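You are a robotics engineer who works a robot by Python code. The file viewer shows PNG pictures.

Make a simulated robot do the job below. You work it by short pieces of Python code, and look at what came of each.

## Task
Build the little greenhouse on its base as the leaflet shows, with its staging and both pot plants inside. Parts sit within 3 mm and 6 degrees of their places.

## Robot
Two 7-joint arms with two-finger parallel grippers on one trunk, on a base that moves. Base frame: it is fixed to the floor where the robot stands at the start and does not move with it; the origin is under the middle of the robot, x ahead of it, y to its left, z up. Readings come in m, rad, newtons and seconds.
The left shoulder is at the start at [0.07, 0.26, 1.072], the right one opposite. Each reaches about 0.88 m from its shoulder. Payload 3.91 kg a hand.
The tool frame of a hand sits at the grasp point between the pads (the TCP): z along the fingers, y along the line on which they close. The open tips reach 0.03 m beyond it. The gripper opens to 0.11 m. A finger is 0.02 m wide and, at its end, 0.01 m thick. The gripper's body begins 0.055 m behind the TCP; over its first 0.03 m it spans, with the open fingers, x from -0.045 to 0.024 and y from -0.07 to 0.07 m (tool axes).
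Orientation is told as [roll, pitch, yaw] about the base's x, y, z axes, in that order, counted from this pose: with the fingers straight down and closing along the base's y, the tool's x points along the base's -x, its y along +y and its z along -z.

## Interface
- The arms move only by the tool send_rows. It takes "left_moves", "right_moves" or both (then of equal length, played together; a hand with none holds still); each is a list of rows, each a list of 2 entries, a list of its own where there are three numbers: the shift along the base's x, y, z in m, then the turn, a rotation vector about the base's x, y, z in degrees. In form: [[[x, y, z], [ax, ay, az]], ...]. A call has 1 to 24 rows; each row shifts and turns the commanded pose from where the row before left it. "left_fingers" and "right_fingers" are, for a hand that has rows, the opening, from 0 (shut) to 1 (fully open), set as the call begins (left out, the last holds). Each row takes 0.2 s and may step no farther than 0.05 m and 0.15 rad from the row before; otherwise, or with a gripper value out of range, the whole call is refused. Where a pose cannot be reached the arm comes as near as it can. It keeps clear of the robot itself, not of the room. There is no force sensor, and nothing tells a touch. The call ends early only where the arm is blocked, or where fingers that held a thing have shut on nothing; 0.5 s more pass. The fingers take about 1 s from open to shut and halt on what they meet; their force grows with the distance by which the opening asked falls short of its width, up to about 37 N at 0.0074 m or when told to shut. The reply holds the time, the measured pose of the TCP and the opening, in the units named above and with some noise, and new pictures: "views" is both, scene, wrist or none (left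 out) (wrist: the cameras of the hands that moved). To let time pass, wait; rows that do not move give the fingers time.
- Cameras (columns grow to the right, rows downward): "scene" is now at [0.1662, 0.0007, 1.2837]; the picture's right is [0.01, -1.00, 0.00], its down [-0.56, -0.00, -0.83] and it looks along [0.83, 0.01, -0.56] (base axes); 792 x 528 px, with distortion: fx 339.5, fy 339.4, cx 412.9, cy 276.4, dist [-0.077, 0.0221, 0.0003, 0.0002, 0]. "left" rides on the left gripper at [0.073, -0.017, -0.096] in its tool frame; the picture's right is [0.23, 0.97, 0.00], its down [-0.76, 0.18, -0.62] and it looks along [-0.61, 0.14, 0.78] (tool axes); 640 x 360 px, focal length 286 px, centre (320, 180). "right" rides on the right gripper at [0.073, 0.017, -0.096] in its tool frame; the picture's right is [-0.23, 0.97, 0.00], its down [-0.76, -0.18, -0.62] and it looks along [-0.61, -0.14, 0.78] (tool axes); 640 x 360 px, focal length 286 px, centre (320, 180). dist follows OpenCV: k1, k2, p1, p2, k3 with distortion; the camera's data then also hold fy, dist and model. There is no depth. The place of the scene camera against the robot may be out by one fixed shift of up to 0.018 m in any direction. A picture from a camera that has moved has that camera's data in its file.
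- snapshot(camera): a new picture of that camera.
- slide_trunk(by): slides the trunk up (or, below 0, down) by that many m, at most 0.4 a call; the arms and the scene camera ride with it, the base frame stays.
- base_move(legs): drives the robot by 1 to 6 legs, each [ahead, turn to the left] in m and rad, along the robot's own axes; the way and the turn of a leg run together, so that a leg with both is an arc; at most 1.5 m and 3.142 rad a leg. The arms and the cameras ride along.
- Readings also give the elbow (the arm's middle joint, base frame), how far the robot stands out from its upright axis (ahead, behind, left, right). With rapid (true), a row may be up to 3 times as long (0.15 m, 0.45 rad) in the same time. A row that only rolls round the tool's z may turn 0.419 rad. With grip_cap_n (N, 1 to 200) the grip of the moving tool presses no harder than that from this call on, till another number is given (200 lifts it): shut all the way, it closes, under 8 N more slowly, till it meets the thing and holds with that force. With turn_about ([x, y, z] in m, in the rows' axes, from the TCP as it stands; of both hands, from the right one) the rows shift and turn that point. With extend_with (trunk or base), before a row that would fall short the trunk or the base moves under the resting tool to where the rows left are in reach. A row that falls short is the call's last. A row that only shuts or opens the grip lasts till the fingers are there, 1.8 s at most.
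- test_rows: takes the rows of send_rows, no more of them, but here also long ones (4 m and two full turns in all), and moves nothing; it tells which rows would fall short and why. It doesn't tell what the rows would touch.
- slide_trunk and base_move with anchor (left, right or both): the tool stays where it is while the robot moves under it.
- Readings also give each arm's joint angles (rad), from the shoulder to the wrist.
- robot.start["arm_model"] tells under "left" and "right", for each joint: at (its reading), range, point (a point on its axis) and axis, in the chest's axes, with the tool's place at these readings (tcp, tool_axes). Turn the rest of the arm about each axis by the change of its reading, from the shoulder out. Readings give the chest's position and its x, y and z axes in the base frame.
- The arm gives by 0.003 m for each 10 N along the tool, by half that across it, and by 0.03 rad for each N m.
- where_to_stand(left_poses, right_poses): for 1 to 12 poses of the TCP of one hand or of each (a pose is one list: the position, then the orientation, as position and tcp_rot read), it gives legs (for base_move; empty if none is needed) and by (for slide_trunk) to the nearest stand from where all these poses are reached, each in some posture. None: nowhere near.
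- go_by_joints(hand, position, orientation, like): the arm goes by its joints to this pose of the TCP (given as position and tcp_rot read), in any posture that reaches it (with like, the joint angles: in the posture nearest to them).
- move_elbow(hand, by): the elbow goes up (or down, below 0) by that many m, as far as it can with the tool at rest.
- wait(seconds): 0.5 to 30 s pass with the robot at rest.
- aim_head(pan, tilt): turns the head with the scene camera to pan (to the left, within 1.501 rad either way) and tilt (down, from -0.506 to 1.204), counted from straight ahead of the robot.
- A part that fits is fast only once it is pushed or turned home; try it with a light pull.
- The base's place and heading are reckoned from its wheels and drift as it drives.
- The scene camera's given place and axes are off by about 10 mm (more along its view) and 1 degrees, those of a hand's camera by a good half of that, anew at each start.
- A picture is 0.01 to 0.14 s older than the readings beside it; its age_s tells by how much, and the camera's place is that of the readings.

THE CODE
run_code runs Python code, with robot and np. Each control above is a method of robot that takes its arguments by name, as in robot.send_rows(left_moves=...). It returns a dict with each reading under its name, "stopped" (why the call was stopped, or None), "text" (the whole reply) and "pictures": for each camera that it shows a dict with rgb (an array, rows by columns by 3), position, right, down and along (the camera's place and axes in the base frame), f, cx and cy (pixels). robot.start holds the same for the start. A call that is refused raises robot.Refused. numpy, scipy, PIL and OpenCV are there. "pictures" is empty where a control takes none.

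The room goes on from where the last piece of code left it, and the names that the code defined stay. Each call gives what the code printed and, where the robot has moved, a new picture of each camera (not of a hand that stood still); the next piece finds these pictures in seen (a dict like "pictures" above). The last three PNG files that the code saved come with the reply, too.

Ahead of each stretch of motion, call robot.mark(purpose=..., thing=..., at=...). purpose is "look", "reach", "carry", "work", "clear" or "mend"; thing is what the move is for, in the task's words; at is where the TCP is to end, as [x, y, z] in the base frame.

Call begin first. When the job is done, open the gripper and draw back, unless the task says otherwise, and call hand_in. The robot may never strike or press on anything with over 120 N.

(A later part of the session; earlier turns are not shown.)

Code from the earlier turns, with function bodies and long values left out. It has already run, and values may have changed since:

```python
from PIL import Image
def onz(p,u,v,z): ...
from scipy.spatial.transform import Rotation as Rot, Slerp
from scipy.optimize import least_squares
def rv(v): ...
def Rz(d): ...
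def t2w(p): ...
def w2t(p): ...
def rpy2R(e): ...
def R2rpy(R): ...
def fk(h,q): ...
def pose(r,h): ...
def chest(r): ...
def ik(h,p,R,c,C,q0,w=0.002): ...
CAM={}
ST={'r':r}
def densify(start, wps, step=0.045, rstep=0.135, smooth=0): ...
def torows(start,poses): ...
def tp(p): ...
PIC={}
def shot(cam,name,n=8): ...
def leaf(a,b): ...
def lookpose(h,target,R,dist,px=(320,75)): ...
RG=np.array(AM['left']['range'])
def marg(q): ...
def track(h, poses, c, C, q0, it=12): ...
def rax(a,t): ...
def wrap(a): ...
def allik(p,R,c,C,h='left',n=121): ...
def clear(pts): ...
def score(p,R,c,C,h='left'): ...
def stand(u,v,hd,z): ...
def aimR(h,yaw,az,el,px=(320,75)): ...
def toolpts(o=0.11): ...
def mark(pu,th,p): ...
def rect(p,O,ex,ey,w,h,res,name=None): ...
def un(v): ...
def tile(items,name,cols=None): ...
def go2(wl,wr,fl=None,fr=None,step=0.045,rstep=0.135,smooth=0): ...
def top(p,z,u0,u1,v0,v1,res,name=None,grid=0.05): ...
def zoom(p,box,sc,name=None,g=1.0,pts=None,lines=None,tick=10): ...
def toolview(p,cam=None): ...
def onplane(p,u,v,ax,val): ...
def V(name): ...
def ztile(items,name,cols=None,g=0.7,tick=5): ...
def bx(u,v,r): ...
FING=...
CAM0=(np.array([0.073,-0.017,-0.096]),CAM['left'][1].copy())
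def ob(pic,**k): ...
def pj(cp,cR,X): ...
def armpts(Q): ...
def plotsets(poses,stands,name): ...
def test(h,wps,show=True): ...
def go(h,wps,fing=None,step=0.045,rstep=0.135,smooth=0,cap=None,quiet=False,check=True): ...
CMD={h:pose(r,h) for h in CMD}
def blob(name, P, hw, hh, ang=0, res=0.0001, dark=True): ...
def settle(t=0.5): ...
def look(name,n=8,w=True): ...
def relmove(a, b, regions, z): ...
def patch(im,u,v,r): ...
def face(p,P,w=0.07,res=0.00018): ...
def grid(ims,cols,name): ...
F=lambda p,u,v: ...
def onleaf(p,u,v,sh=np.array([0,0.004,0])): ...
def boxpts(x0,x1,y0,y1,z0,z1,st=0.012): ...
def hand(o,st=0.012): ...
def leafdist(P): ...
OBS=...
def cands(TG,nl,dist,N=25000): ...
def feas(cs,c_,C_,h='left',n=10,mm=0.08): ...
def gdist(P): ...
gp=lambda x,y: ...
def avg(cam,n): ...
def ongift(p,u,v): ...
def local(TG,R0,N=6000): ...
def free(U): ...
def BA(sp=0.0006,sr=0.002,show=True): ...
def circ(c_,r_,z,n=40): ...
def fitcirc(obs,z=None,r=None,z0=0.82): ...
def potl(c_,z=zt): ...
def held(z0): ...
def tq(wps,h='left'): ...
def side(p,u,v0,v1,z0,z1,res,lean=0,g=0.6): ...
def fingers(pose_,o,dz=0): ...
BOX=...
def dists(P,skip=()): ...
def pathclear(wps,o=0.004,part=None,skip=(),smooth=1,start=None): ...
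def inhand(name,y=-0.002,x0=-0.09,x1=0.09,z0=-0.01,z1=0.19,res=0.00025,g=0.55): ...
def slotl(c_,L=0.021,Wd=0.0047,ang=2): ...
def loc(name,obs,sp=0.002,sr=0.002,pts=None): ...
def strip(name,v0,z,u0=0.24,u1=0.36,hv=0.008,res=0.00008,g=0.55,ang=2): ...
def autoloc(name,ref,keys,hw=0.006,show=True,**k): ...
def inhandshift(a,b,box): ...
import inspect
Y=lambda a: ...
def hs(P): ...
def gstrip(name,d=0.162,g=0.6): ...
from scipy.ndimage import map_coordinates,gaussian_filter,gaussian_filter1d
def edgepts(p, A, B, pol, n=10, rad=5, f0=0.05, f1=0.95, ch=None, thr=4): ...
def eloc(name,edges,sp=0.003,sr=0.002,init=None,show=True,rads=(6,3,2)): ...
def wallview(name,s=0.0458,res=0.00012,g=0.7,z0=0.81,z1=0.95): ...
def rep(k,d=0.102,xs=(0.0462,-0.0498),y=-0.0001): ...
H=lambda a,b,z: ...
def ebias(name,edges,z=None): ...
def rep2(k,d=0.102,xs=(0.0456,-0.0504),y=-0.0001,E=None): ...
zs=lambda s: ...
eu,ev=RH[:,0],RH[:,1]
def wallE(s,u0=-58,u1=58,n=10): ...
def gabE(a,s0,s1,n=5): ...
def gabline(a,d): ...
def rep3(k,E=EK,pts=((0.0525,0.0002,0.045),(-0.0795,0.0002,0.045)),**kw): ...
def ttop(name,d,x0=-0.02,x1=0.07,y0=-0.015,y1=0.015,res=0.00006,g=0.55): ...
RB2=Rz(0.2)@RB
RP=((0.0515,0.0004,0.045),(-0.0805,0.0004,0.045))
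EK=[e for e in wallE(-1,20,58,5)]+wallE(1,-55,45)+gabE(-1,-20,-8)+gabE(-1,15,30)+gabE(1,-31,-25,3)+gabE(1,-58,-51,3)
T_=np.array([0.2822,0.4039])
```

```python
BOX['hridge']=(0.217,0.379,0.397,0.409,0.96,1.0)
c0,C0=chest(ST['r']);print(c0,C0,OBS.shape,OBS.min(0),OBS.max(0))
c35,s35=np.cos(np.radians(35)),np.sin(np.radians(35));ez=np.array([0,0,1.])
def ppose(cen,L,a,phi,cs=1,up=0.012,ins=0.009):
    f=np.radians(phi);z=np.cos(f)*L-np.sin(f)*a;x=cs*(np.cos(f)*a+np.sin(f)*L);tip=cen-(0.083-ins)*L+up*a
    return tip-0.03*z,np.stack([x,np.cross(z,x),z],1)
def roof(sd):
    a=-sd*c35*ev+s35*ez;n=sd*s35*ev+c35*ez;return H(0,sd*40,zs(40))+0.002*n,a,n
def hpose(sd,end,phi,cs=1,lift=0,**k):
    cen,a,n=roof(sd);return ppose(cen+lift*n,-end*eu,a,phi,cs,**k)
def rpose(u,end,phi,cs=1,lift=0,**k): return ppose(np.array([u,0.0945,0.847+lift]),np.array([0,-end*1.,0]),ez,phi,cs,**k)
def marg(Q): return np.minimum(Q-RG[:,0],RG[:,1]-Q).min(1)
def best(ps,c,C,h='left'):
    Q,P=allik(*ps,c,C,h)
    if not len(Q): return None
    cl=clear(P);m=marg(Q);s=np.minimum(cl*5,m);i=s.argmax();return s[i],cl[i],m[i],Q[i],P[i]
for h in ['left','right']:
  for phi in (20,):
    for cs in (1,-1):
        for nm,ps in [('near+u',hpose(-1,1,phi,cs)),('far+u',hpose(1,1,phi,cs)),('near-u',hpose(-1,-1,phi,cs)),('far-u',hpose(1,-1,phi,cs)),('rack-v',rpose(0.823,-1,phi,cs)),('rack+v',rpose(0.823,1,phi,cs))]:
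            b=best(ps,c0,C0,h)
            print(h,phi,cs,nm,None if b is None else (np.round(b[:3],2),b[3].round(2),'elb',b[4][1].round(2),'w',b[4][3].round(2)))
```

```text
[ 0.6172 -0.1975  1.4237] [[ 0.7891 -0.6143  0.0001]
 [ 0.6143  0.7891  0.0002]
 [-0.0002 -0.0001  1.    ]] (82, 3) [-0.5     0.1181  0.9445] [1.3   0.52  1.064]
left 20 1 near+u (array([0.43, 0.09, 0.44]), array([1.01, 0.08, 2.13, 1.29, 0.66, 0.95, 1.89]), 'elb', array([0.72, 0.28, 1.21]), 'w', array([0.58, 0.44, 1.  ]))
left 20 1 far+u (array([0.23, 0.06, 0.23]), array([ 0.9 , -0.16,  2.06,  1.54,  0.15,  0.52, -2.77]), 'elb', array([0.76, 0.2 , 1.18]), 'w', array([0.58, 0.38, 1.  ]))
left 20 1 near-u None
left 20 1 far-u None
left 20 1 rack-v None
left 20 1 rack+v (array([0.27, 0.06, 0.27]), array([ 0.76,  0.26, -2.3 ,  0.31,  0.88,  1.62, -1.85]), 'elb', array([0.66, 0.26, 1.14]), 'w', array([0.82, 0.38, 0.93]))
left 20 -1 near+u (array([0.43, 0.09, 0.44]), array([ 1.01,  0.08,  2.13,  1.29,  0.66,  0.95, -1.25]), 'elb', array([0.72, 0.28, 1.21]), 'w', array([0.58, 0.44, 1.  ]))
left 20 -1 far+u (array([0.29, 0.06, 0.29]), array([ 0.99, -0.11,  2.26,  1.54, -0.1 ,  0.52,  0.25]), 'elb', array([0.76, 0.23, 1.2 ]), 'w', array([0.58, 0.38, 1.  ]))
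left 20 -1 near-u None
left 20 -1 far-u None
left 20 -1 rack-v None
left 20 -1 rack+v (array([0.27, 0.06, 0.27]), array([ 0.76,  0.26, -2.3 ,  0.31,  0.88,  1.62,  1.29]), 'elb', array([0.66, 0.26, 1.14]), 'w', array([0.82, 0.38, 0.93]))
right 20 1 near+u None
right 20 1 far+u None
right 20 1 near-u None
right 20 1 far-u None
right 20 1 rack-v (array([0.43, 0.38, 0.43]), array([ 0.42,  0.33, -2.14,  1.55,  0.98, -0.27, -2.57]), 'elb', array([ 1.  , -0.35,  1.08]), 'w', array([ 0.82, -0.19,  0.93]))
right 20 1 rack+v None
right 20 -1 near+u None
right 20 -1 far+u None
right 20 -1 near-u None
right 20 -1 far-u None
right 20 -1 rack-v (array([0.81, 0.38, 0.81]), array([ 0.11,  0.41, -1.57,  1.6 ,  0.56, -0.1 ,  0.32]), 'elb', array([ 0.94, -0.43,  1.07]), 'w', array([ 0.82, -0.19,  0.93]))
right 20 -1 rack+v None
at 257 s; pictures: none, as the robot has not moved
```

```python
import time
def bestb(ps,c,C,h,n=41):
    Q,P=allik(*ps,c,C,h,n);out={}
    if not len(Q): return out
    cl=clear(P);m=marg(Q)
    loc_=(P[:,1:]-c)@C;sc=np.hypot(loc_[...,0],loc_[...,1]).min(1)-0.16
    tb=np.where(P[:,1,1]>-0.08,P[:,1,2]-0.97,1)
    s=np.minimum.reduce([cl*8,m,sc*8,tb*8])
    for nm,k in(('p',Q[:,2]>0),('m',Q[:,2]<=0)):
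        if k.any(): i=np.where(k)[0][s[k].argmax()];out[nm]=(s[i],Q[i],P[i])
    return out
t0=time.time();res=[]
phi=22
PS=[hpose(-1,1,phi),hpose(1,1,phi),rpose(0.84,-1,phi)]
def flip(ps): return ps[0],ps[1]@np.diag([-1.,-1,1])
for h in('left','right'):
  for u in np.arange(0.3,1.25,0.1):
    for v in(-0.2,-0.27):
      for hd in range(-10,200,15):
        C=Rz(hd)
        for z in(1.15,1.24,1.33,1.42):
            c=np.array([u,v,z]);S=c+C@[0.07,0.26 if h=='left' else -0.26,0]
            if np.linalg.norm(S-[0.58,0.44,1.0])>0.69: continue
            r=[]
            for ps in PS:
                b=bestb(ps,c,C,h)
                if not b: break
                r.append(b)
            else:
                for br in 'pm':
                    if br in r[0] and br in r[1]:
                        for b2 in r[2]: res.append((min(r[0][br][0],r[1][br][0],r[2][b2][0]),h,br+b2,round(u,2),v,hd,z,r[0][br][1].round(1),r[2][b2][1].round(1)))
print(time.time()-t0,len(res));res.sort(key=lambda x:-x[0])
for h in('left','right'):
    for x in [x for x in res if x[1]==h][:14]: print(round(x[0],2),*x[1:])
```

```text
4.339901447296143 399
0.13 left pm 1.1 -0.2 65 1.33 [1.  0.6 1.9 0.8 0.4 0.8 1.4] [-1.   0.4 -0.8  2.   1.3  0.3 -2.7]
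0.13 left mm 1.1 -0.2 65 1.33 [ 0.6  1.1 -0.6  0.5 -0.9 -1.5 -1.3] [-1.   0.4 -0.8  2.   1.3  0.3 -2.7]
0.11 left pm 1.1 -0.2 80 1.33 [1.1 0.4 2.  0.4 0.  1.1 1. ] [-0.8  0.6 -1.   2.1  1.3  0.1 -2.9]
0.11 left mm 1.1 -0.2 80 1.33 [ 0.9  0.7 -1.   0.4 -0.3 -1.6 -1.8] [-0.8  0.6 -1.   2.1  1.3  0.1 -2.9]
0.09 left pm 0.3 -0.2 5 1.33 [1.2 0.4 2.2 1.4 1.1 1.2 2.2] [ 0.9 -0.3 -1.1  0.3 -0.7 -1.9 -0.2]
0.08 left pm 0.4 -0.2 5 1.42 [0.9 0.5 2.3 1.2 1.2 0.9 2.3] [ 0.7 -0.3 -1.1  0.3 -0.8 -1.9  0.1]
0.08 left pm 0.5 -0.27 35 1.42 [1.1 0.3 2.4 0.8 0.7 1.5 2.1] [ 0.6 -0.3 -1.7  0.7 -0.3 -1.9 -0.5]
0.06 left pp 1.2 -0.2 65 1.24 [1.1 0.8 1.9 0.6 0.3 0.8 1.1] [ 1.8  2.5  2.4  2.2  1.4  0.3 -2.6]
0.06 left mp 1.2 -0.2 65 1.24 [ 0.5  1.2 -0.6  0.5 -0.4 -1.4 -1.9] [ 1.8  2.5  2.4  2.2  1.4  0.3 -2.6]
0.05 left pp 1.2 -0.2 65 1.15 [1.1 0.9 1.2 0.5 1.  0.5 1.7] [ 1.6  2.5  2.4  2.5  1.4  0.5 -2.7]
0.05 left mp 1.2 -0.2 65 1.15 [ 1.   1.3 -1.1  0.5 -1.  -1.4 -1.4] [ 1.6  2.5  2.4  2.5  1.4  0.5 -2.7]
0.03 left pp 1.1 -0.2 80 1.33 [1.1 0.4 2.  0.4 0.  1.1 1. ] [ 2.4  2.5  2.   2.   1.4  0.1 -2.9]
0.03 left mp 1.1 -0.2 80 1.33 [ 0.9  0.7 -1.   0.4 -0.3 -1.6 -1.8] [ 2.4  2.5  2.   2.   1.4  0.1 -2.9]
0.03 left pm 1.0 -0.27 65 1.24 [1.3 0.3 1.9 1.  0.2 0.9 1.1] [-0.8  0.3 -1.   2.4  1.4  0.1  2.9]
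0.31 right mp 0.3 -0.27 110 1.24 [ 1.3  0.9 -1.7  1.1 -0.3  1.2 -1.3] [-0.8 -0.   1.5  1.9 -1.1  0.2 -2.6]
0.3 right mp 0.3 -0.2 95 1.24 [ 1.4  0.6 -1.9  1.2 -0.1  1.2 -1.1] [-0.8  0.1  1.3  2.  -1.1  0.2 -2.6]
0.29 right mp 0.3 -0.27 110 1.15 [ 1.5  1.  -2.   1.3  0.   1.2 -0.9] [-0.8 -0.   1.7  2.1 -1.2  0.2 -2.3]
0.29 right mm 0.6 -0.2 110 1.42 [ 1.   0.1 -1.8  0.3  0.   1.2 -1.2] [-0.8  0.3 -0.7  1.6  1.2  0.3 -2.6]
0.29 right mp 0.3 -0.2 95 1.15 [ 1.5  0.7 -1.8  1.4 -0.2  1.1 -1.1] [-0.8  0.1  1.5  2.2 -1.2  0.2 -2.3]
0.28 right mm 0.5 -0.2 95 1.33 [ 1.2  0.1 -1.9  0.7  0.   1.1 -1.1] [-0.8  0.8 -0.9  2.   1.2  0.1 -2.7]
0.26 right mp 0.3 -0.27 95 1.15 [ 1.5  0.5 -2.   0.9  0.2  1.4 -0.7] [-0.7  0.2  1.4  2.3 -1.2  0.  -2.2]
0.25 right pm 0.6 -0.27 125 1.42 [ 0.9  0.   1.5  0.3  0.2 -1.6  1.7] [-0.9  0.2 -0.5  1.6  1.2  0.2 -2.5]
0.25 right mm 0.6 -0.27 125 1.42 [ 0.9  0.4 -1.6  0.4  0.   1.2 -1.2] [-0.9  0.2 -0.5  1.6  1.2  0.2 -2.5]
0.25 right mp 0.4 -0.27 95 1.24 [ 1.3  0.2 -1.9  0.6 -0.1  1.4 -1. ] [-0.6 -0.1  1.3  2.3 -1.2 -0.1 -2.6]
0.25 right mp 0.4 -0.2 95 1.24 [ 1.2  0.4 -1.4  1.1 -0.8  1.  -1.6] [-0.9 -0.1  1.1  2.2 -0.9  0.1 -2.6]
0.24 right mp 0.3 -0.27 110 1.33 [ 1.1  0.7 -1.7  0.8 -0.6  1.4 -1.7] [-0.9  0.   1.1  1.6 -0.7  0.4 -2.7]
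0.24 right mp 0.3 -0.2 95 1.33 [ 1.2  0.5 -1.7  0.8 -0.7  1.3 -1.7] [-0.9  0.2  0.9  1.7 -0.7  0.4 -2.8]
0.23 right pm 0.5 -0.2 110 1.42 [ 0.9 -0.1  1.3  0.3  1.  -1.7  1.1] [-0.9  0.4 -0.6  1.6  1.2  0.3 -2.4]
at 257 s; pictures: none, as the robot has not moved
```

```python
for phi in (15,22):
  PS=[hpose(-1,1,phi),hpose(1,1,phi),rpose(0.854,-1,phi)]
  for hd in (105,115,125,135):
    for z in(1.28,1.35,1.42):
        c=np.array([0.617,-0.1985,z]);o=[]
        for ps in PS:
            b=bestb(ps,c,Rz(hd),'right',121).get('m');o.append(None if b is None else (round(b[0],2),b[1].round(1).tolist()))
        print(phi,hd,z,o)
print(ST['r']['text']);print(CMD['right'])
```

```text
15 105 1.28 [(np.float64(0.58), [1.2, 0.2, -2.0, 1.0, 0.3, 0.7, -0.8]), (np.float64(0.41), [1.3, 0.2, -2.1, 1.2, 0.5, 0.1, -2.6]), (np.float64(0.03), [-0.8, 0.5, -1.1, 2.1, 1.4, 0.3, -3.0])]
15 105 1.35 [(np.float64(0.54), [1.0, 0.1, -1.7, 0.7, -0.0, 0.9, -1.2]), (np.float64(0.49), [0.7, 0.1, -0.7, 0.9, -0.6, 0.3, 2.5]), (np.float64(0.22), [-0.8, 0.4, -0.9, 1.8, 1.2, 0.3, -2.8])]
15 105 1.42 [None, (np.float64(0.37), [0.8, -0.0, -1.1, 0.4, -0.3, 0.7, 2.6]), (np.float64(0.35), [-0.8, 0.2, -0.7, 1.5, 1.1, 0.5, -2.6])]
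15 115 1.28 [(np.float64(0.52), [1.3, 0.5, -2.0, 1.3, 0.4, 0.5, -0.8]), (np.float64(0.36), [1.3, 0.5, -2.2, 1.4, 0.6, -0.0, -2.6]), (np.float64(0.1), [-1.0, 0.3, -0.8, 2.1, 1.3, 0.4, -2.9])]
15 115 1.35 [(np.float64(0.69), [1.1, 0.4, -1.9, 1.0, 0.3, 0.7, -0.9]), (np.float64(0.57), [0.5, 0.2, -0.4, 1.1, -0.7, 0.1, 2.4]), (np.float64(0.18), [-1.0, 0.2, -0.7, 1.8, 1.3, 0.4, -2.7])]
15 115 1.42 [(np.float64(0.67), [0.9, 0.3, -1.6, 0.7, 0.0, 0.9, -1.3]), (np.float64(0.6), [0.6, 0.2, -0.6, 0.8, -0.6, 0.4, 2.4]), (np.float64(0.28), [-0.9, 0.1, -0.6, 1.4, 1.2, 0.5, -2.5])]
15 125 1.28 [(np.float64(0.55), [1.2, 0.8, -2.0, 1.5, 0.4, 0.5, -0.9]), (np.float64(0.28), [1.3, 0.7, -2.3, 1.6, 0.7, -0.1, -2.7]), (np.float64(0.02), [-1.1, 0.2, -0.8, 2.0, 1.4, 0.5, -2.7])]
15 125 1.35 [(np.float64(0.68), [1.0, 0.7, -1.9, 1.3, 0.4, 0.6, -1.0]), (np.float64(0.45), [0.4, 0.4, -0.3, 1.4, -0.6, 0.1, 2.6]), (np.float64(0.11), [-1.0, 0.1, -0.6, 1.7, 1.3, 0.5, -2.5])]
15 125 1.42 [(np.float64(0.81), [0.8, 0.6, -1.4, 1.0, 0.0, 0.8, -1.3]), (np.float64(0.69), [0.4, 0.3, -0.2, 1.1, -0.7, 0.2, 2.3]), (np.float64(0.23), [-0.9, -0.0, -0.4, 1.3, 1.2, 0.6, -2.4])]
15 135 1.28 [(np.float64(0.63), [1.1, 1.0, -1.9, 1.6, 0.4, 0.4, -1.0]), (np.float64(0.21), [1.3, 0.9, -2.4, 1.7, 0.9, -0.1, -2.8]), None]
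15 135 1.35 [(np.float64(0.76), [0.9, 0.9, -1.8, 1.4, 0.5, 0.5, -1.0]), (np.float64(0.4), [0.1, 0.5, -0.1, 1.5, -0.6, 0.1, 2.6]), (np.float64(0.06), [-1.1, -0.0, -0.5, 1.6, 1.4, 0.5, -2.4])]
15 135 1.42 [(np.float64(0.81), [0.6, 0.8, -1.4, 1.2, 0.2, 0.7, -1.2]), (np.float64(0.63), [0.2, 0.4, -0.0, 1.2, -0.7, 0.2, 2.4]), (np.float64(0.2), [-0.9, -0.2, -0.3, 1.2, 1.2, 0.7, -2.2])]
22 105 1.28 [(np.float64(0.6), [1.2, 0.2, -1.7, 0.9, -0.1, 0.8, -1.1]), (np.float64(0.39), [1.3, 0.2, -2.2, 1.3, 0.5, -0.1, -2.6]), None]
22 105 1.35 [(np.float64(0.47), [1.1, 0.1, -1.8, 0.6, -0.0, 1.0, -1.1]), (np.float64(0.48), [0.6, 0.1, -0.7, 1.0, -0.5, 0.0, 2.5]), (np.float64(0.15), [-0.8, 0.5, -1.0, 1.9, 1.3, 0.2, -2.9])]
22 105 1.42 [None, (np.float64(0.45), [0.7, 0.0, -0.9, 0.7, -0.4, 0.3, 2.6]), (np.float64(0.32), [-0.8, 0.3, -0.8, 1.7, 1.1, 0.2, -2.7])]
22 115 1.28 [(np.float64(0.61), [1.3, 0.5, -1.9, 1.2, 0.2, 0.7, -0.9]), (np.float64(0.33), [1.3, 0.5, -2.2, 1.5, 0.6, -0.2, -2.7]), (np.float64(0.07), [-1.0, 0.4, -0.9, 2.2, 1.4, 0.3, -2.9])]
22 115 1.35 [(np.float64(0.65), [0.9, 0.3, -1.1, 0.8, -0.8, 0.7, -1.7]), (np.float64(0.49), [0.5, 0.2, -0.4, 1.3, -0.6, -0.1, 2.5]), (np.float64(0.17), [-1.0, 0.3, -0.8, 1.9, 1.3, 0.3, -2.8])]
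22 115 1.42 [(np.float64(0.57), [0.9, 0.2, -1.7, 0.6, 0.0, 1.0, -1.2]), (np.float64(0.59), [0.5, 0.2, -0.5, 1.0, -0.5, 0.1, 2.4]), (np.float64(0.27), [-0.9, 0.2, -0.7, 1.6, 1.2, 0.3, -2.6])]
22 125 1.28 [(np.float64(0.63), [1.2, 0.7, -1.9, 1.4, 0.2, 0.6, -0.9]), (np.float64(0.26), [1.4, 0.7, -2.3, 1.7, 0.7, -0.3, -2.7]), (np.float64(0.01), [-1.1, 0.3, -0.9, 2.1, 1.4, 0.4, -2.8])]
22 125 1.35 [(np.float64(0.65), [1.0, 0.7, -1.5, 1.2, -0.1, 0.7, -1.2]), (np.float64(0.4), [0.3, 0.4, -0.3, 1.5, -0.5, -0.1, 2.6]), (np.float64(0.1), [-1.1, 0.2, -0.7, 1.8, 1.4, 0.3, -2.6])]
22 125 1.42 [(np.float64(0.65), [0.8, 0.5, -1.0, 0.8, -0.7, 0.8, -1.8]), (np.float64(0.65), [0.3, 0.3, -0.2, 1.2, -0.6, 0.0, 2.3]), (np.float64(0.2), [-1.0, 0.1, -0.6, 1.5, 1.2, 0.4, -2.5])]
22 135 1.28 [(np.float64(0.65), [1.1, 1.0, -1.8, 1.6, 0.2, 0.5, -1.0]), (np.float64(0.17), [1.3, 0.9, -2.4, 1.8, 0.8, -0.3, -2.8]), None]
22 135 1.35 [(np.float64(0.65), [0.8, 0.9, -1.4, 1.4, -0.0, 0.6, -1.2]), (np.float64(0.37), [0.1, 0.5, -0.1, 1.6, -0.5, -0.1, 2.6]), (np.float64(0.04), [-1.1, 0.1, -0.6, 1.7, 1.4, 0.4, -2.5])]
22 135 1.42 [(np.float64(0.65), [0.5, 0.7, -0.8, 1.1, -0.6, 0.7, -1.7]), (np.float64(0.58), [0.1, 0.4, -0.0, 1.4, -0.6, 0.0, 2.4]), (np.float64(0.15), [-1.0, -0.1, -0.5, 1.4, 1.3, 0.5, -2.3])]
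t: 257.3
left_position: [0.9383, 0.0083, 1.0552]
left_tcp_rot: [0.001, 0.0, -0.622]
left_opening: 0.024
left_joint angles: [1.543, 2.094, -1.955, 1.824, -1.171, -0.087, 0.658]
left_elbow: [0.7395, -0.0678, 1.4151]
right_position: [1.2544, -1.029, 1.2067]
right_tcp_rot: [-0.001, 0.0, -1.012]
right_opening: 0.0
right_joint angles: [2.114, 0.92, -2.164, 2.204, -1.265, 0.171, -2.487]
right_elbow: [1.1206, -1.2172, 1.5362]
left joints allow a turn about the tool's z of: [3.84, -2.269]
trunk travel left (down, up): [-0.932, 0.008]
robot x, y, heading: [0.8319, -0.674, 0.002]
stands out: [0.483, 0.284, 0.739, 0.623]
chest position: [0.8318, -0.6711, 1.4237]
chest axes: [[1.0, -0.0017, -0.0002], [0.0017, 1.0, -0.0001], [0.0002, 0.0001, 1.0]]
head pan, tilt: [0.002, 1.201]
(array([ 1.17 , -0.22 ,  1.205]), array([[-0.9397,  0.342 ,  0.    ],
       [ 0.342 ,  0.9397,  0.    ],
       [ 0.    ,  0.    , -1.    ]]))
at 257 s; pictures: none, as the robot has not moved
```

```python
ims=[robot.start['pictures']['scene']['rgb']]+[PIC[k]['rgb'] for k in ['p3scene','sc4','sc5','sc6','sc7']]
Image.fromarray(np.vstack([np.hstack(ims[i:i+2]) for i in(0,2,4)])).save('a.png')
shot('right','R0',8)
Image.fromarray(np.vstack([zoom(PIC['R0'],(0,0,640,360),2.2,g=0.6,tick=40),zoom(PIC['k5'],(0,0,640,360),2.2,g=0.6,tick=40)])).save('b.png')
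print(CAM); print(CAM0); print(FING)
```

```text
{'left': (array([ 0.0728, -0.0152, -0.1004]), array([[ 0.2177, -0.7651, -0.6061],
       [ 0.976 ,  0.1761,  0.1282],
       [ 0.0087, -0.6194,  0.785 ]])), 'right': (array([ 0.0707,  0.0173, -0.0953]), array([[-0.2258, -0.7607, -0.6086],
       [ 0.9741, -0.1762, -0.1412],
       [ 0.0002, -0.6247,  0.7809]]))}
(array([ 0.073, -0.017, -0.096]), array([[ 0.2272, -0.7627, -0.6055],
       [ 0.9739,  0.178 ,  0.1412],
       [ 0.0001, -0.6217,  0.7832]]))
[(0.02, -1, 1, 302.2, 115.6), (0.02, 1, 1, 345.8, 124.7), (0.02, 1, -1, 336.3, 155), (0.0603, -1, 1, 262.3, 107.8), (0.0603, -1, -1, 259.8, 141), (0.0603, 1, 1, 383, 132.7), (0.0603, 1, -1, 370.5, 162.5), (0.1098, -1, 1, 210.2, 97), (0.1098, -1, -1, 210.4, 131.8), (0.1098, 1, 1, 427.8, 142), (0.1098, 1, -1, 412.6, 170.8)]
at 257 s; pictures: a.png, b.png
```

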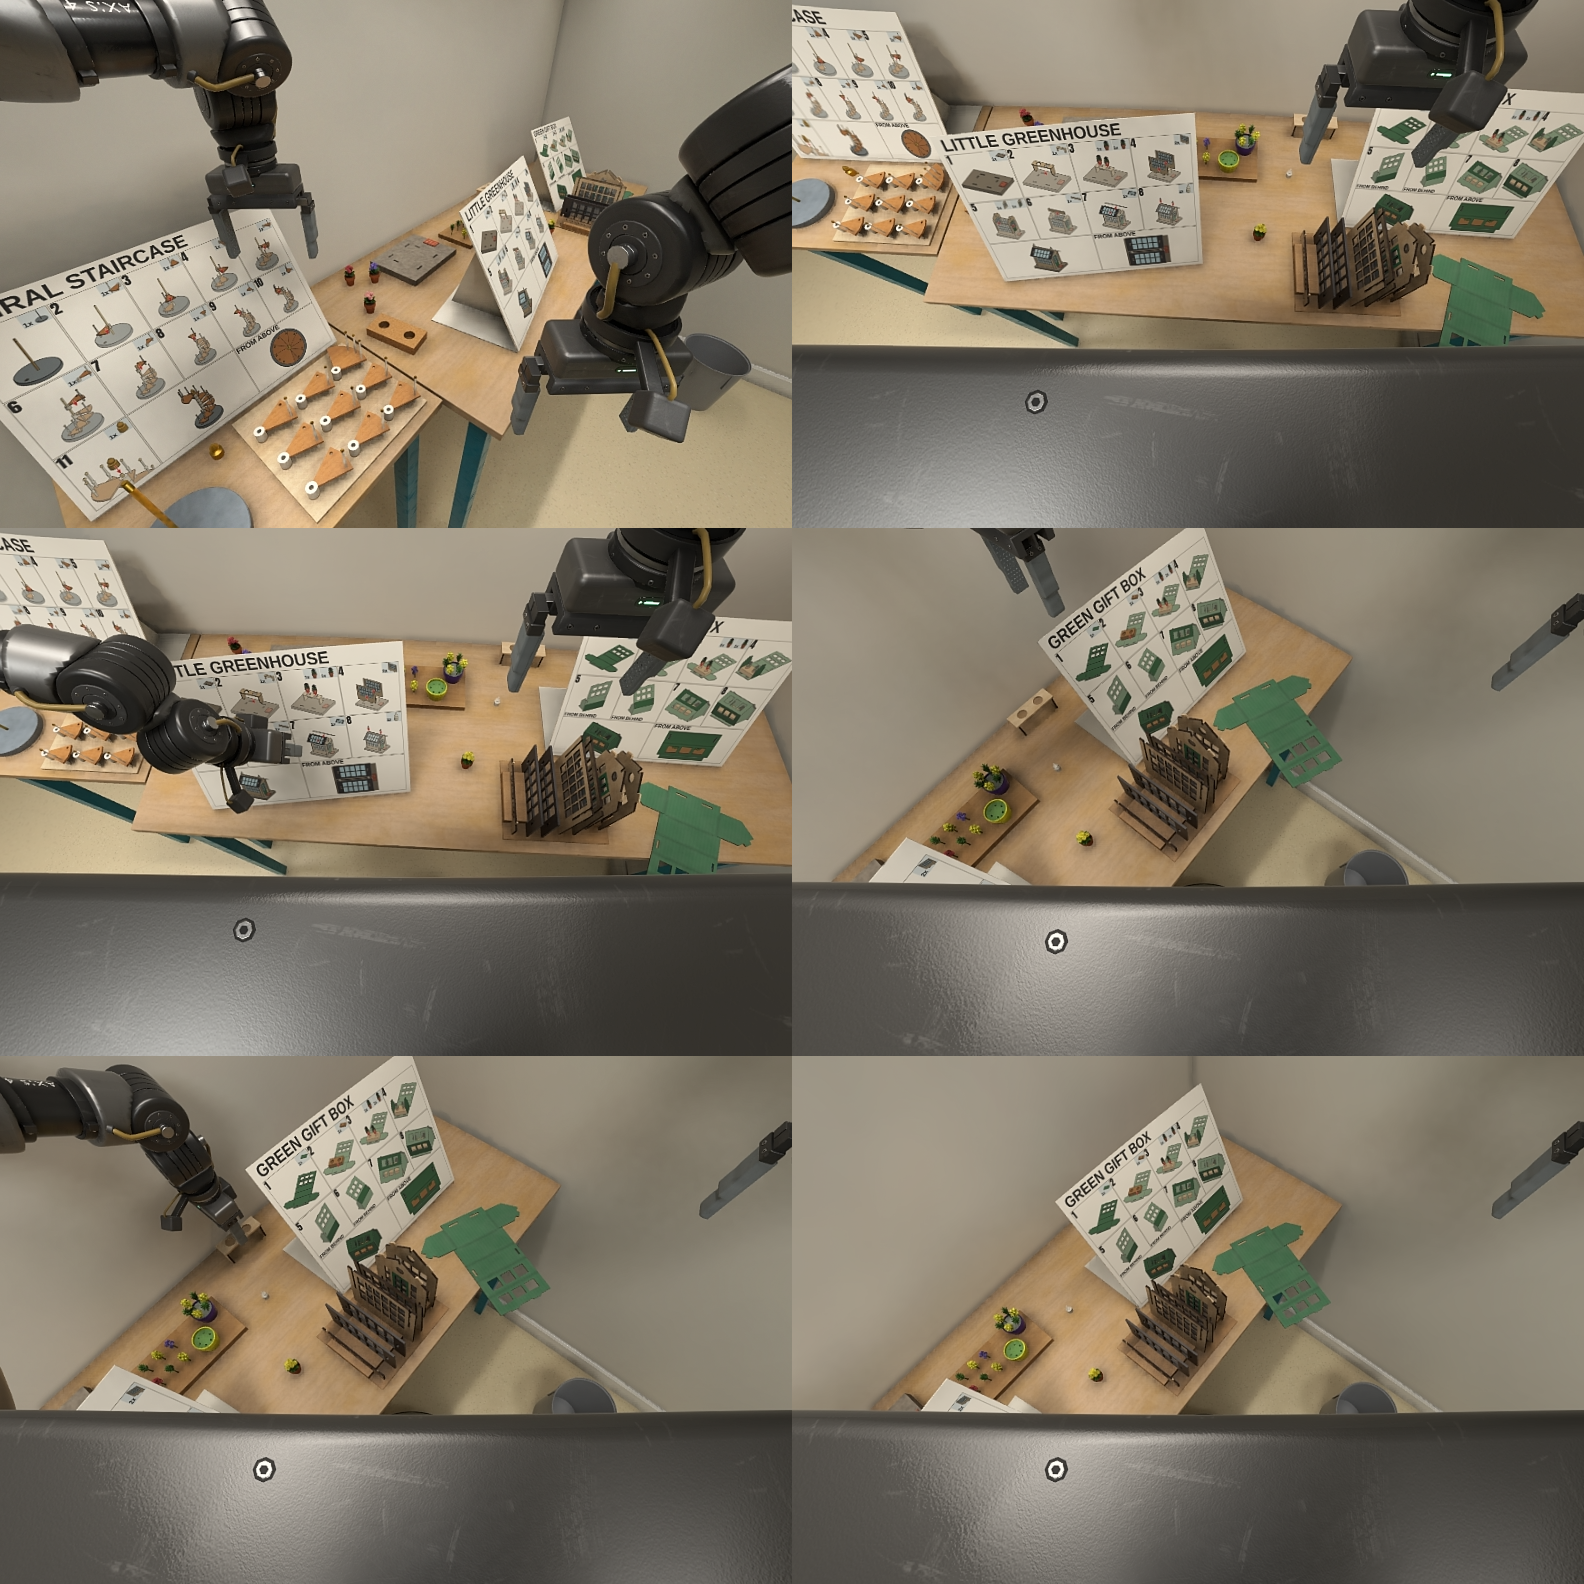

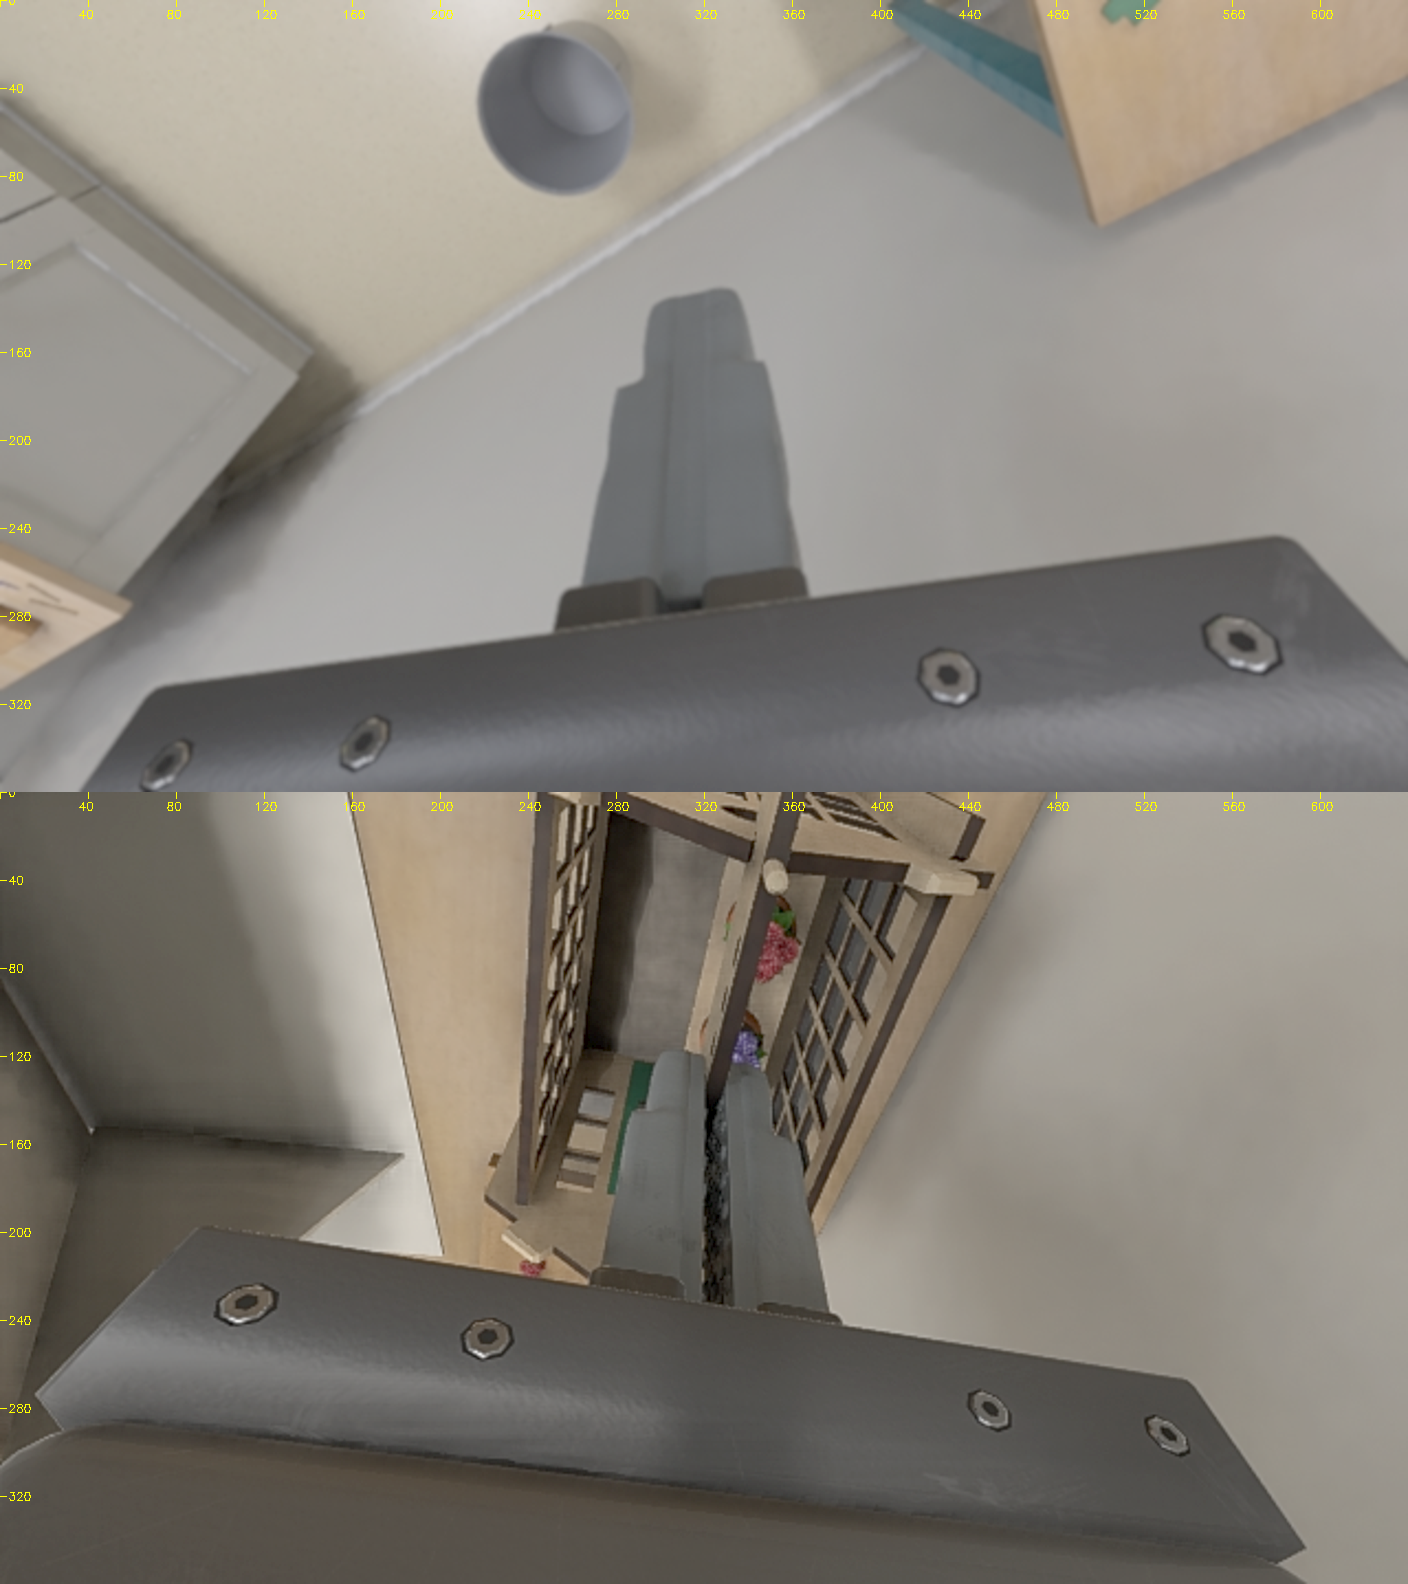

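```python
def darkc(p,u,v,r=5):
    g=p['rgb'].astype(float).mean(2)
    for it in range(6):
        Y,X=np.mgrid[-r:r+.01:0.25,-r:r+.01:0.25];m=X**2+Y**2<=r*r;val=map_coordinates(g,[v+Y,u+X],order=1)
        th=(np.percentile(val[m],5)+np.percentile(val[m],90))/2
        from scipy.ndimage import label
        lb,n=label((val<th)&m);k=lb[lb.shape[0]//2,lb.shape[1]//2];w=lb==k
        u+=X[w].mean();v+=Y[w].mean()
    return np.array([u,v])
SL_=np.array([darkc(PIC['k5'],*x) for x in [(112,232,6),(221,248,6),(450,280.5,5),(531,292,4.5)]]);SR_=np.array([darkc(PIC['R0'],*x) for x in [(75,348,5),(165,338,6),(431,307,7),(564,292,7)]]);print(SL_,SR_)
tv=toolview(PIC['k5']);SCR=[]
for i,j in((0,3),(1,2)):
    so=least_squares(lambda x:(pj(*CAM['left'],np.array([[x[0],-x[1],x[2]],x]))-SL_[[i,j]]).ravel(),[0.02,0.04,-0.06],x_scale=0.001);print(so.x,so.fun);SCR.append(so.x)
ztile([(PIC['R0'],(270,120,360,190),9),(PIC['k5'],(275,105,365,175),9)],'a.png',g=0.8)
```

```text
[[111.5668 231.4495]
 [221.1837 247.076 ]
 [449.7581 279.9109]
 [530.6772 291.3689]] [[ 74.4608 347.0561]
 [164.8534 336.773 ]
 [430.7145 306.4843]
 [564.2449 291.1943]]
[ 0.0238  0.0452 -0.0641] [ 0.0051 -0.0353 -0.0061  0.0428]
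[ 0.0239  0.0247 -0.0642] [-0.0076  0.0534  0.0085 -0.0593]
at 257 s; pictures: a.png
```

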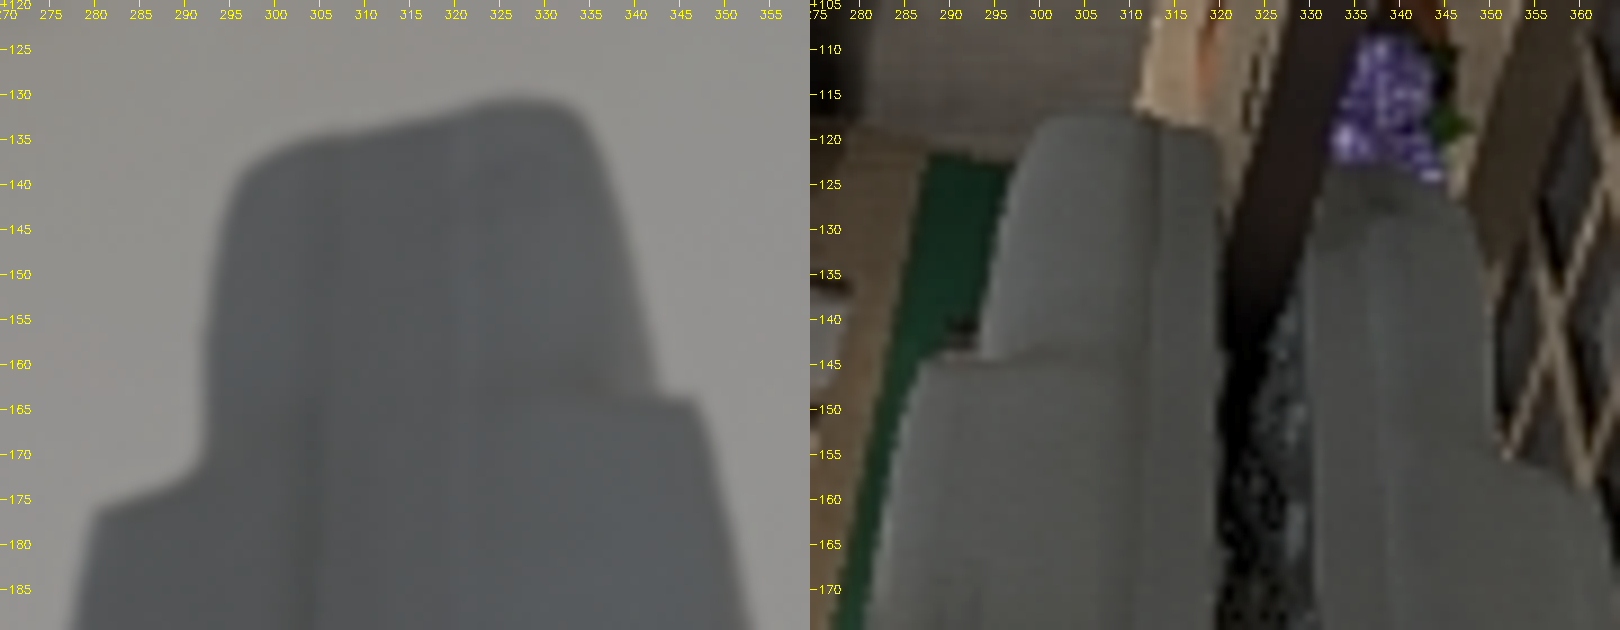

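```python
tipL=onz(tv,325.2,120.4,0.03);print(tipL)
so=least_squares(lambda x:(pj(*CAM['left'],np.array([[x[0],-x[1],x[2]],x]))-np.array([(287,144.5),(361.5,159)])).ravel(),[0.01,0.016,0.0],x_scale=0.001);stp=so.x.copy();print(stp,so.fun);stp[1]-=0.0029/2
X=np.array([SCR[0]*[1,-1,1],SCR[1]*[1,-1,1],SCR[1],SCR[0],tipL*[1,0,1],stp*[1,-1,1],stp]);U=np.r_[SR_,[(314.3,133.2),(280,176.3),(346.8,163.8)]];Wt=np.array([3,3,3,3,2,1,1])[:,None]
cr0=CAM['right']
so=least_squares(lambda x:((pj(cr0[0]+x[:3],rv(x[3:])@cr0[1],X)-U)*Wt).ravel(),np.zeros(6),x_scale=0.001);print(so.x[:3]*1000,np.degrees(so.x[3:]),(so.fun.reshape(-1,2)/Wt).round(2))
CAM['right']=(cr0[0]+so.x[:3],rv(so.x[3:])@cr0[1]);print(CAM['right'],PIC['R0']['f'])
HD=['right']
def look(name,n=8,w=True):
    if w: ST['r']=robot.wait(seconds=0.5)
    return shot(HD[0],name,n)
def toolview(p,cam=None):
    cp,cR=cam or CAM[p['cam']];q=dict(p);q['position']=cp;q['right'],q['down'],q['along']=cR.T;return q
exec(inspect.getsource(eloc).replace("CAM['left']","CAM[PIC[name]['cam']]"));exec(inspect.getsource(loc).replace("CAM['left']","CAM[PIC[name]['cam']]"))
handL=hand
def hand(o,st=0.012): return handL(o,st)*([1,-1,1] if HD[0]=='right' else [1,1,1])
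c1=np.array([0.617,-0.1985,1.42])
for hd in (112,118):
  for nm,ps in (('near',hpose(-1,1,15)),('far',hpose(1,1,15)),('rack',rpose(0.854,-1,15)),('rack1',rpose(0.823,-1,15))):
    Q,P=allik(*ps,c1,Rz(hd),'right',15);print(hd,nm)
    for i in np.argsort(Q[:,2]): 
        if Q[i,2]<0.3: print('  ',Q[i].round(2),P[i,1].round(2),clear(P[i:i+1]).round(2))
```

```text
[0.0097 0.0004 0.03  ]
[0.01   0.0159 0.0005] [-0.0056  0.029   0.0058 -0.0301]
[ 2.3966 -0.126   6.7147] [-0.1707  0.3667  0.0818] [[-0.04 -0.05]
 [-0.07  0.14]
 [ 0.15  0.07]
 [-0.2  -0.12]
 [ 0.43 -0.04]
 [-2.23  0.49]
 [ 3.87 -0.83]]
(array([ 0.0731,  0.0172, -0.0886]), array([[-0.2272, -0.7644, -0.6034],
       [ 0.9738, -0.1791, -0.1398],
       [-0.0012, -0.6193,  0.7852]])) 286.1
112 near
   [ 0.9   0.13 -1.83  0.47  0.42  0.99 -0.89] [0.74 0.24 1.18] [0.08]
   [ 0.9   0.16 -1.72  0.55  0.21  0.98 -1.08] [0.75 0.25 1.18] [0.09]
   [ 0.9   0.17 -1.6   0.57  0.    0.98 -1.26] [0.75 0.25 1.18] [0.09]
   [ 0.89  0.16 -1.49  0.55 -0.21  0.98 -1.45] [0.75 0.25 1.18] [0.09]
   [ 0.89  0.13 -1.38  0.47 -0.42  0.99 -1.63] [0.74 0.25 1.19] [0.09]
112 far
   [ 0.94  0.14 -2.25  0.56  0.84  0.29 -2.41] [0.75 0.25 1.18] [0.09]
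   [ 0.91  0.2  -1.96  0.69  0.63  0.4  -2.68] [0.77 0.25 1.18] [0.09]
   [ 0.86  0.24 -1.72  0.76  0.42  0.46 -2.91] [0.78 0.25 1.17] [0.08]
   [ 0.75  0.25 -1.27  0.81  0.    0.5   2.96] [0.79 0.23 1.15] [0.08]
   [ 0.71  0.22 -1.06  0.8  -0.21  0.49  2.76] [0.79 0.22 1.15] [0.09]
   [ 0.67  0.18 -0.84  0.76 -0.42  0.46  2.55] [0.78 0.21 1.14] [0.09]
   [ 0.65  0.13 -0.6   0.69 -0.63  0.4   2.32] [0.77 0.21 1.14] [0.09]
   [ 0.66  0.06 -0.32  0.56 -0.84  0.29  2.05] [0.75 0.21 1.14] [0.09]
112 rack
   [-0.73  0.26 -0.91  1.39  1.47  0.32 -2.43] [ 0.99 -0.22  1.13] [0.41]
   [-0.82  0.19 -0.7   1.45  1.26  0.45 -2.51] [ 0.98 -0.26  1.15] [0.41]
   [-0.88  0.11 -0.51  1.49  1.05  0.55 -2.6 ] [ 0.96 -0.28  1.16] [0.41]
   [-0.93  0.03 -0.34  1.53  0.84  0.62 -2.7 ] [ 0.94 -0.3   1.17] [0.41]
   [-0.97 -0.05 -0.19  1.56  0.63  0.66 -2.8 ] [ 0.92 -0.32  1.18] [0.41]
   [-0.98 -0.13 -0.05  1.58  0.42  0.7  -2.9 ] [ 0.89 -0.33  1.19] [0.41]
   [-0.99 -0.21  0.1   1.59  0.21  0.71 -3.  ] [ 0.87 -0.34  1.19] [0.41]
112 rack1
   [-0.7   0.21 -0.94  1.39  1.47  0.32 -2.49] [ 0.97 -0.23  1.12] [0.39]
   [-0.79  0.14 -0.72  1.45  1.26  0.45 -2.57] [ 0.96 -0.26  1.14] [0.39]
   [-0.86  0.07 -0.54  1.49  1.05  0.55 -2.66] [ 0.94 -0.28  1.15] [0.39]
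   [-0.91 -0.01 -0.38  1.53  0.84  0.61 -2.76] [ 0.92 -0.3   1.17] [0.39]
   [-0.95 -0.09 -0.23  1.56  0.63  0.66 -2.86] [ 0.9  -0.32  1.18] [0.39]
   [-0.97 -0.17 -0.08  1.58  0.42  0.69 -2.96] [ 0.88 -0.33  1.18] [0.39]
118 near
   [ 0.91  0.26 -2.09  0.56  0.84  0.79 -0.56] [0.74 0.27 1.18] [0.1]
   [ 0.91  0.31 -1.96  0.69  0.63  0.81 -0.76] [0.76 0.28 1.19] [0.1]
   [ 0.9   0.35 -1.82  0.76  0.42  0.83 -0.94] [0.77 0.28 1.19] [0.1]
   [ 0.88  0.37 -1.67  0.8   0.21  0.85 -1.12] [0.78 0.28 1.18] [0.1]
   [ 0.85  0.37 -1.53  0.82  0.    0.85 -1.29] [0.78 0.28 1.18] [0.1]
   [ 0.82  0.37 -1.38  0.8  -0.21  0.85 -1.46] [0.78 0.27 1.18] [0.1]
   [ 0.8   0.34 -1.24  0.76 -0.42  0.83 -1.63] [0.78 0.27 1.17] [0.1]
   [ 0.79  0.31 -1.1   0.69 -0.63  0.81 -1.82] [0.76 0.27 1.17] [0.1]
   [ 0.8   0.26 -0.97  0.56 -0.84  0.79 -2.02] [0.74 0.27 1.17] [0.1]
118 far
   [ 0.97  0.32 -2.21  0.82  0.84  0.19 -2.54] [0.76 0.29 1.2 ] [0.1]
   [ 0.89  0.38 -1.9   0.9   0.63  0.31 -2.77] [0.78 0.28 1.19] [0.1]
   [ 0.82  0.41 -1.64  0.95  0.42  0.38 -2.97] [0.8  0.27 1.17] [0.09]
   [ 0.67  0.4  -1.16  0.99  0.    0.42  2.93] [0.81 0.25 1.14] [0.09]
   [ 0.6   0.36 -0.93  0.98 -0.21  0.41  2.75] [0.81 0.23 1.13] [0.09]
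   [ 0.55  0.31 -0.71  0.95 -0.42  0.38  2.55] [0.8  0.22 1.12] [0.1]
   [ 0.52  0.23 -0.46  0.9  -0.63  0.31  2.35] [0.78 0.2  1.11] [0.1]
   [ 0.51  0.15 -0.19  0.82 -0.84  0.19  2.12] [0.76 0.19 1.11] [0.09]
   [ 0.53  0.03  0.2   0.7  -1.05 -0.05  1.82] [0.73 0.19 1.11] [0.08]
118 rack
   [-0.79  0.17 -0.79  1.34  1.47  0.38 -2.36] [ 0.97 -0.22  1.14] [0.41]
   [-0.87  0.1  -0.58  1.4   1.26  0.51 -2.45] [ 0.96 -0.25  1.16] [0.41]
   [-0.93  0.02 -0.41  1.45  1.05  0.61 -2.54] [ 0.94 -0.27  1.17] [0.41]
   [-0.97 -0.06 -0.25  1.49  0.84  0.68 -2.65] [ 0.92 -0.29  1.18] [0.41]
   [-0.99 -0.14 -0.11  1.52  0.63  0.72 -2.75] [ 0.9  -0.3   1.19] [0.41]
   [-1.   -0.22  0.03  1.54  0.42  0.76 -2.86] [ 0.88 -0.31  1.2 ] [0.41]
   [-1.   -0.29  0.17  1.55  0.21  0.77 -2.96] [ 0.86 -0.32  1.2 ] [0.41]
118 rack1
   [-0.76  0.13 -0.82  1.35  1.47  0.38 -2.42] [ 0.95 -0.22  1.13] [0.39]
   [-0.84  0.06 -0.61  1.41  1.26  0.51 -2.51] [ 0.94 -0.25  1.15] [0.39]
   [-0.9  -0.02 -0.44  1.46  1.05  0.61 -2.61] [ 0.93 -0.27  1.16] [0.39]
   [-0.95 -0.1  -0.29  1.5   0.84  0.67 -2.71] [ 0.91 -0.29  1.18] [0.39]
   [-0.98 -0.18 -0.14  1.53  0.63  0.72 -2.81] [ 0.89 -0.3   1.19] [0.39]
   [-0.99 -0.25 -0.    1.55  0.42  0.75 -2.92] [ 0.87 -0.31  1.19] [0.39]
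at 257 s; pictures: none, as the robot has not moved
```

```python
def f(x):
    X2=X.copy();X2[5,1]-=x[6];X2[6,1]+=x[6];return ((pj(cr0[0]+x[:3],rv(x[3:6])@cr0[1],X2)-U)*Wt).ravel()
so=least_squares(f,np.zeros(7),x_scale=0.001);print(so.x[:3]*1000,np.degrees(so.x[3:6]),so.x[6]*1000,(so.fun.reshape(-1,2)/Wt).round(2).tolist())
CAM['right']=(cr0[0]+so.x[:3],rv(so.x[3:6])@cr0[1])
PHI=15
gp,RR=rpose(0.8233,-1,PHI);print(gp,RR)
print(tq([(np.array([0.27,0.37,1.17]),RB2)],'left'))
sl=Slerp([0,1],Rot.from_matrix([CMD['right'][1],RR]));print(np.degrees(Rot.from_matrix(RR@CMD['right'][1].T).as_rotvec()))
wr=[(np.array([1.04,-0.16,1.08]),sl(0.45).as_matrix()),(np.array([0.88,-0.09,0.93]),sl(0.92).as_matrix()),(gp-0.05*RR[:,2],RR)]
print(tq(wr+[(gp,RR),(gp+[0,0,0.10],RR),(gp+[0.1,0,0.32],RR)],'right'))
pathclear(wr,0.022,start=CMD['right'])
ps=densify(CMD['right'],wr,smooth=1);Qs,w=track('right',ps,c0,C0,ST['r']['right_joint angles']);print(w,len(ps))
for q in Qs[::3].tolist()+[Qs[-1]]:
    pp,_,pt,_=fk('right',np.array(q));print(np.round(q,2),(c0+pt[3]@C0.T).round(2),(c0+pt[5]@C0.T).round(2))
```

```text
[ 2.3989 -0.1227  6.7301] [-0.1687  0.3519  0.0845] -1.2293921652172397 [[-0.05, -0.05], [-0.08, 0.14], [0.16, 0.07], [-0.18, -0.11], [0.42, -0.1], [0.75, -0.12], [0.67, -0.27]]
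[ 0.8233 -0.0085  0.8668] [[ 0.      1.      0.    ]
 [ 0.2588 -0.      0.9659]
 [ 0.9659  0.     -0.2588]]
ok
[ 64.9123  45.4521 -59.2343]
: row 6 (row 6: joint 4 at its end (1 is at the shoulder); shor
  clear roof2 34.7 at [ 0.823 -0.057  0.88 ]
  clear roof1 34.9 at [ 0.823 -0.057  0.88 ]
  clear rack 56.3 at [ 0.823 -0.057  0.88 ]
  clear table 64.6 at [ 0.823 -0.057  0.88 ]
1.7341948593237902e-15 14
[ 2.07  0.95 -2.2   2.25 -1.13  0.12 -2.39] [ 1.19 -0.46  1.52] [ 1.16 -0.23  1.37]
[ 1.8   1.06 -2.18  2.34 -0.78 -0.12 -2.24] [ 1.19 -0.48  1.45] [ 1.12 -0.25  1.29]
[ 1.34  1.08 -2.18  2.35 -0.21 -0.38 -2.41] [ 1.18 -0.5   1.36] [ 1.05 -0.27  1.2 ]
[ 0.76  0.89 -2.13  2.18  0.5  -0.36 -2.75] [ 1.13 -0.48  1.23] [ 0.96 -0.27  1.08]
[ 0.43  0.55 -2.15  1.77  0.99 -0.15 -2.71] [ 1.04 -0.42  1.11] [ 0.86 -0.25  0.96]
[ 0.33  0.43 -2.11  1.59  1.04 -0.09 -2.64] [ 0.99 -0.4   1.08] [ 0.82 -0.24  0.93]
at 257 s; pictures: scene
```

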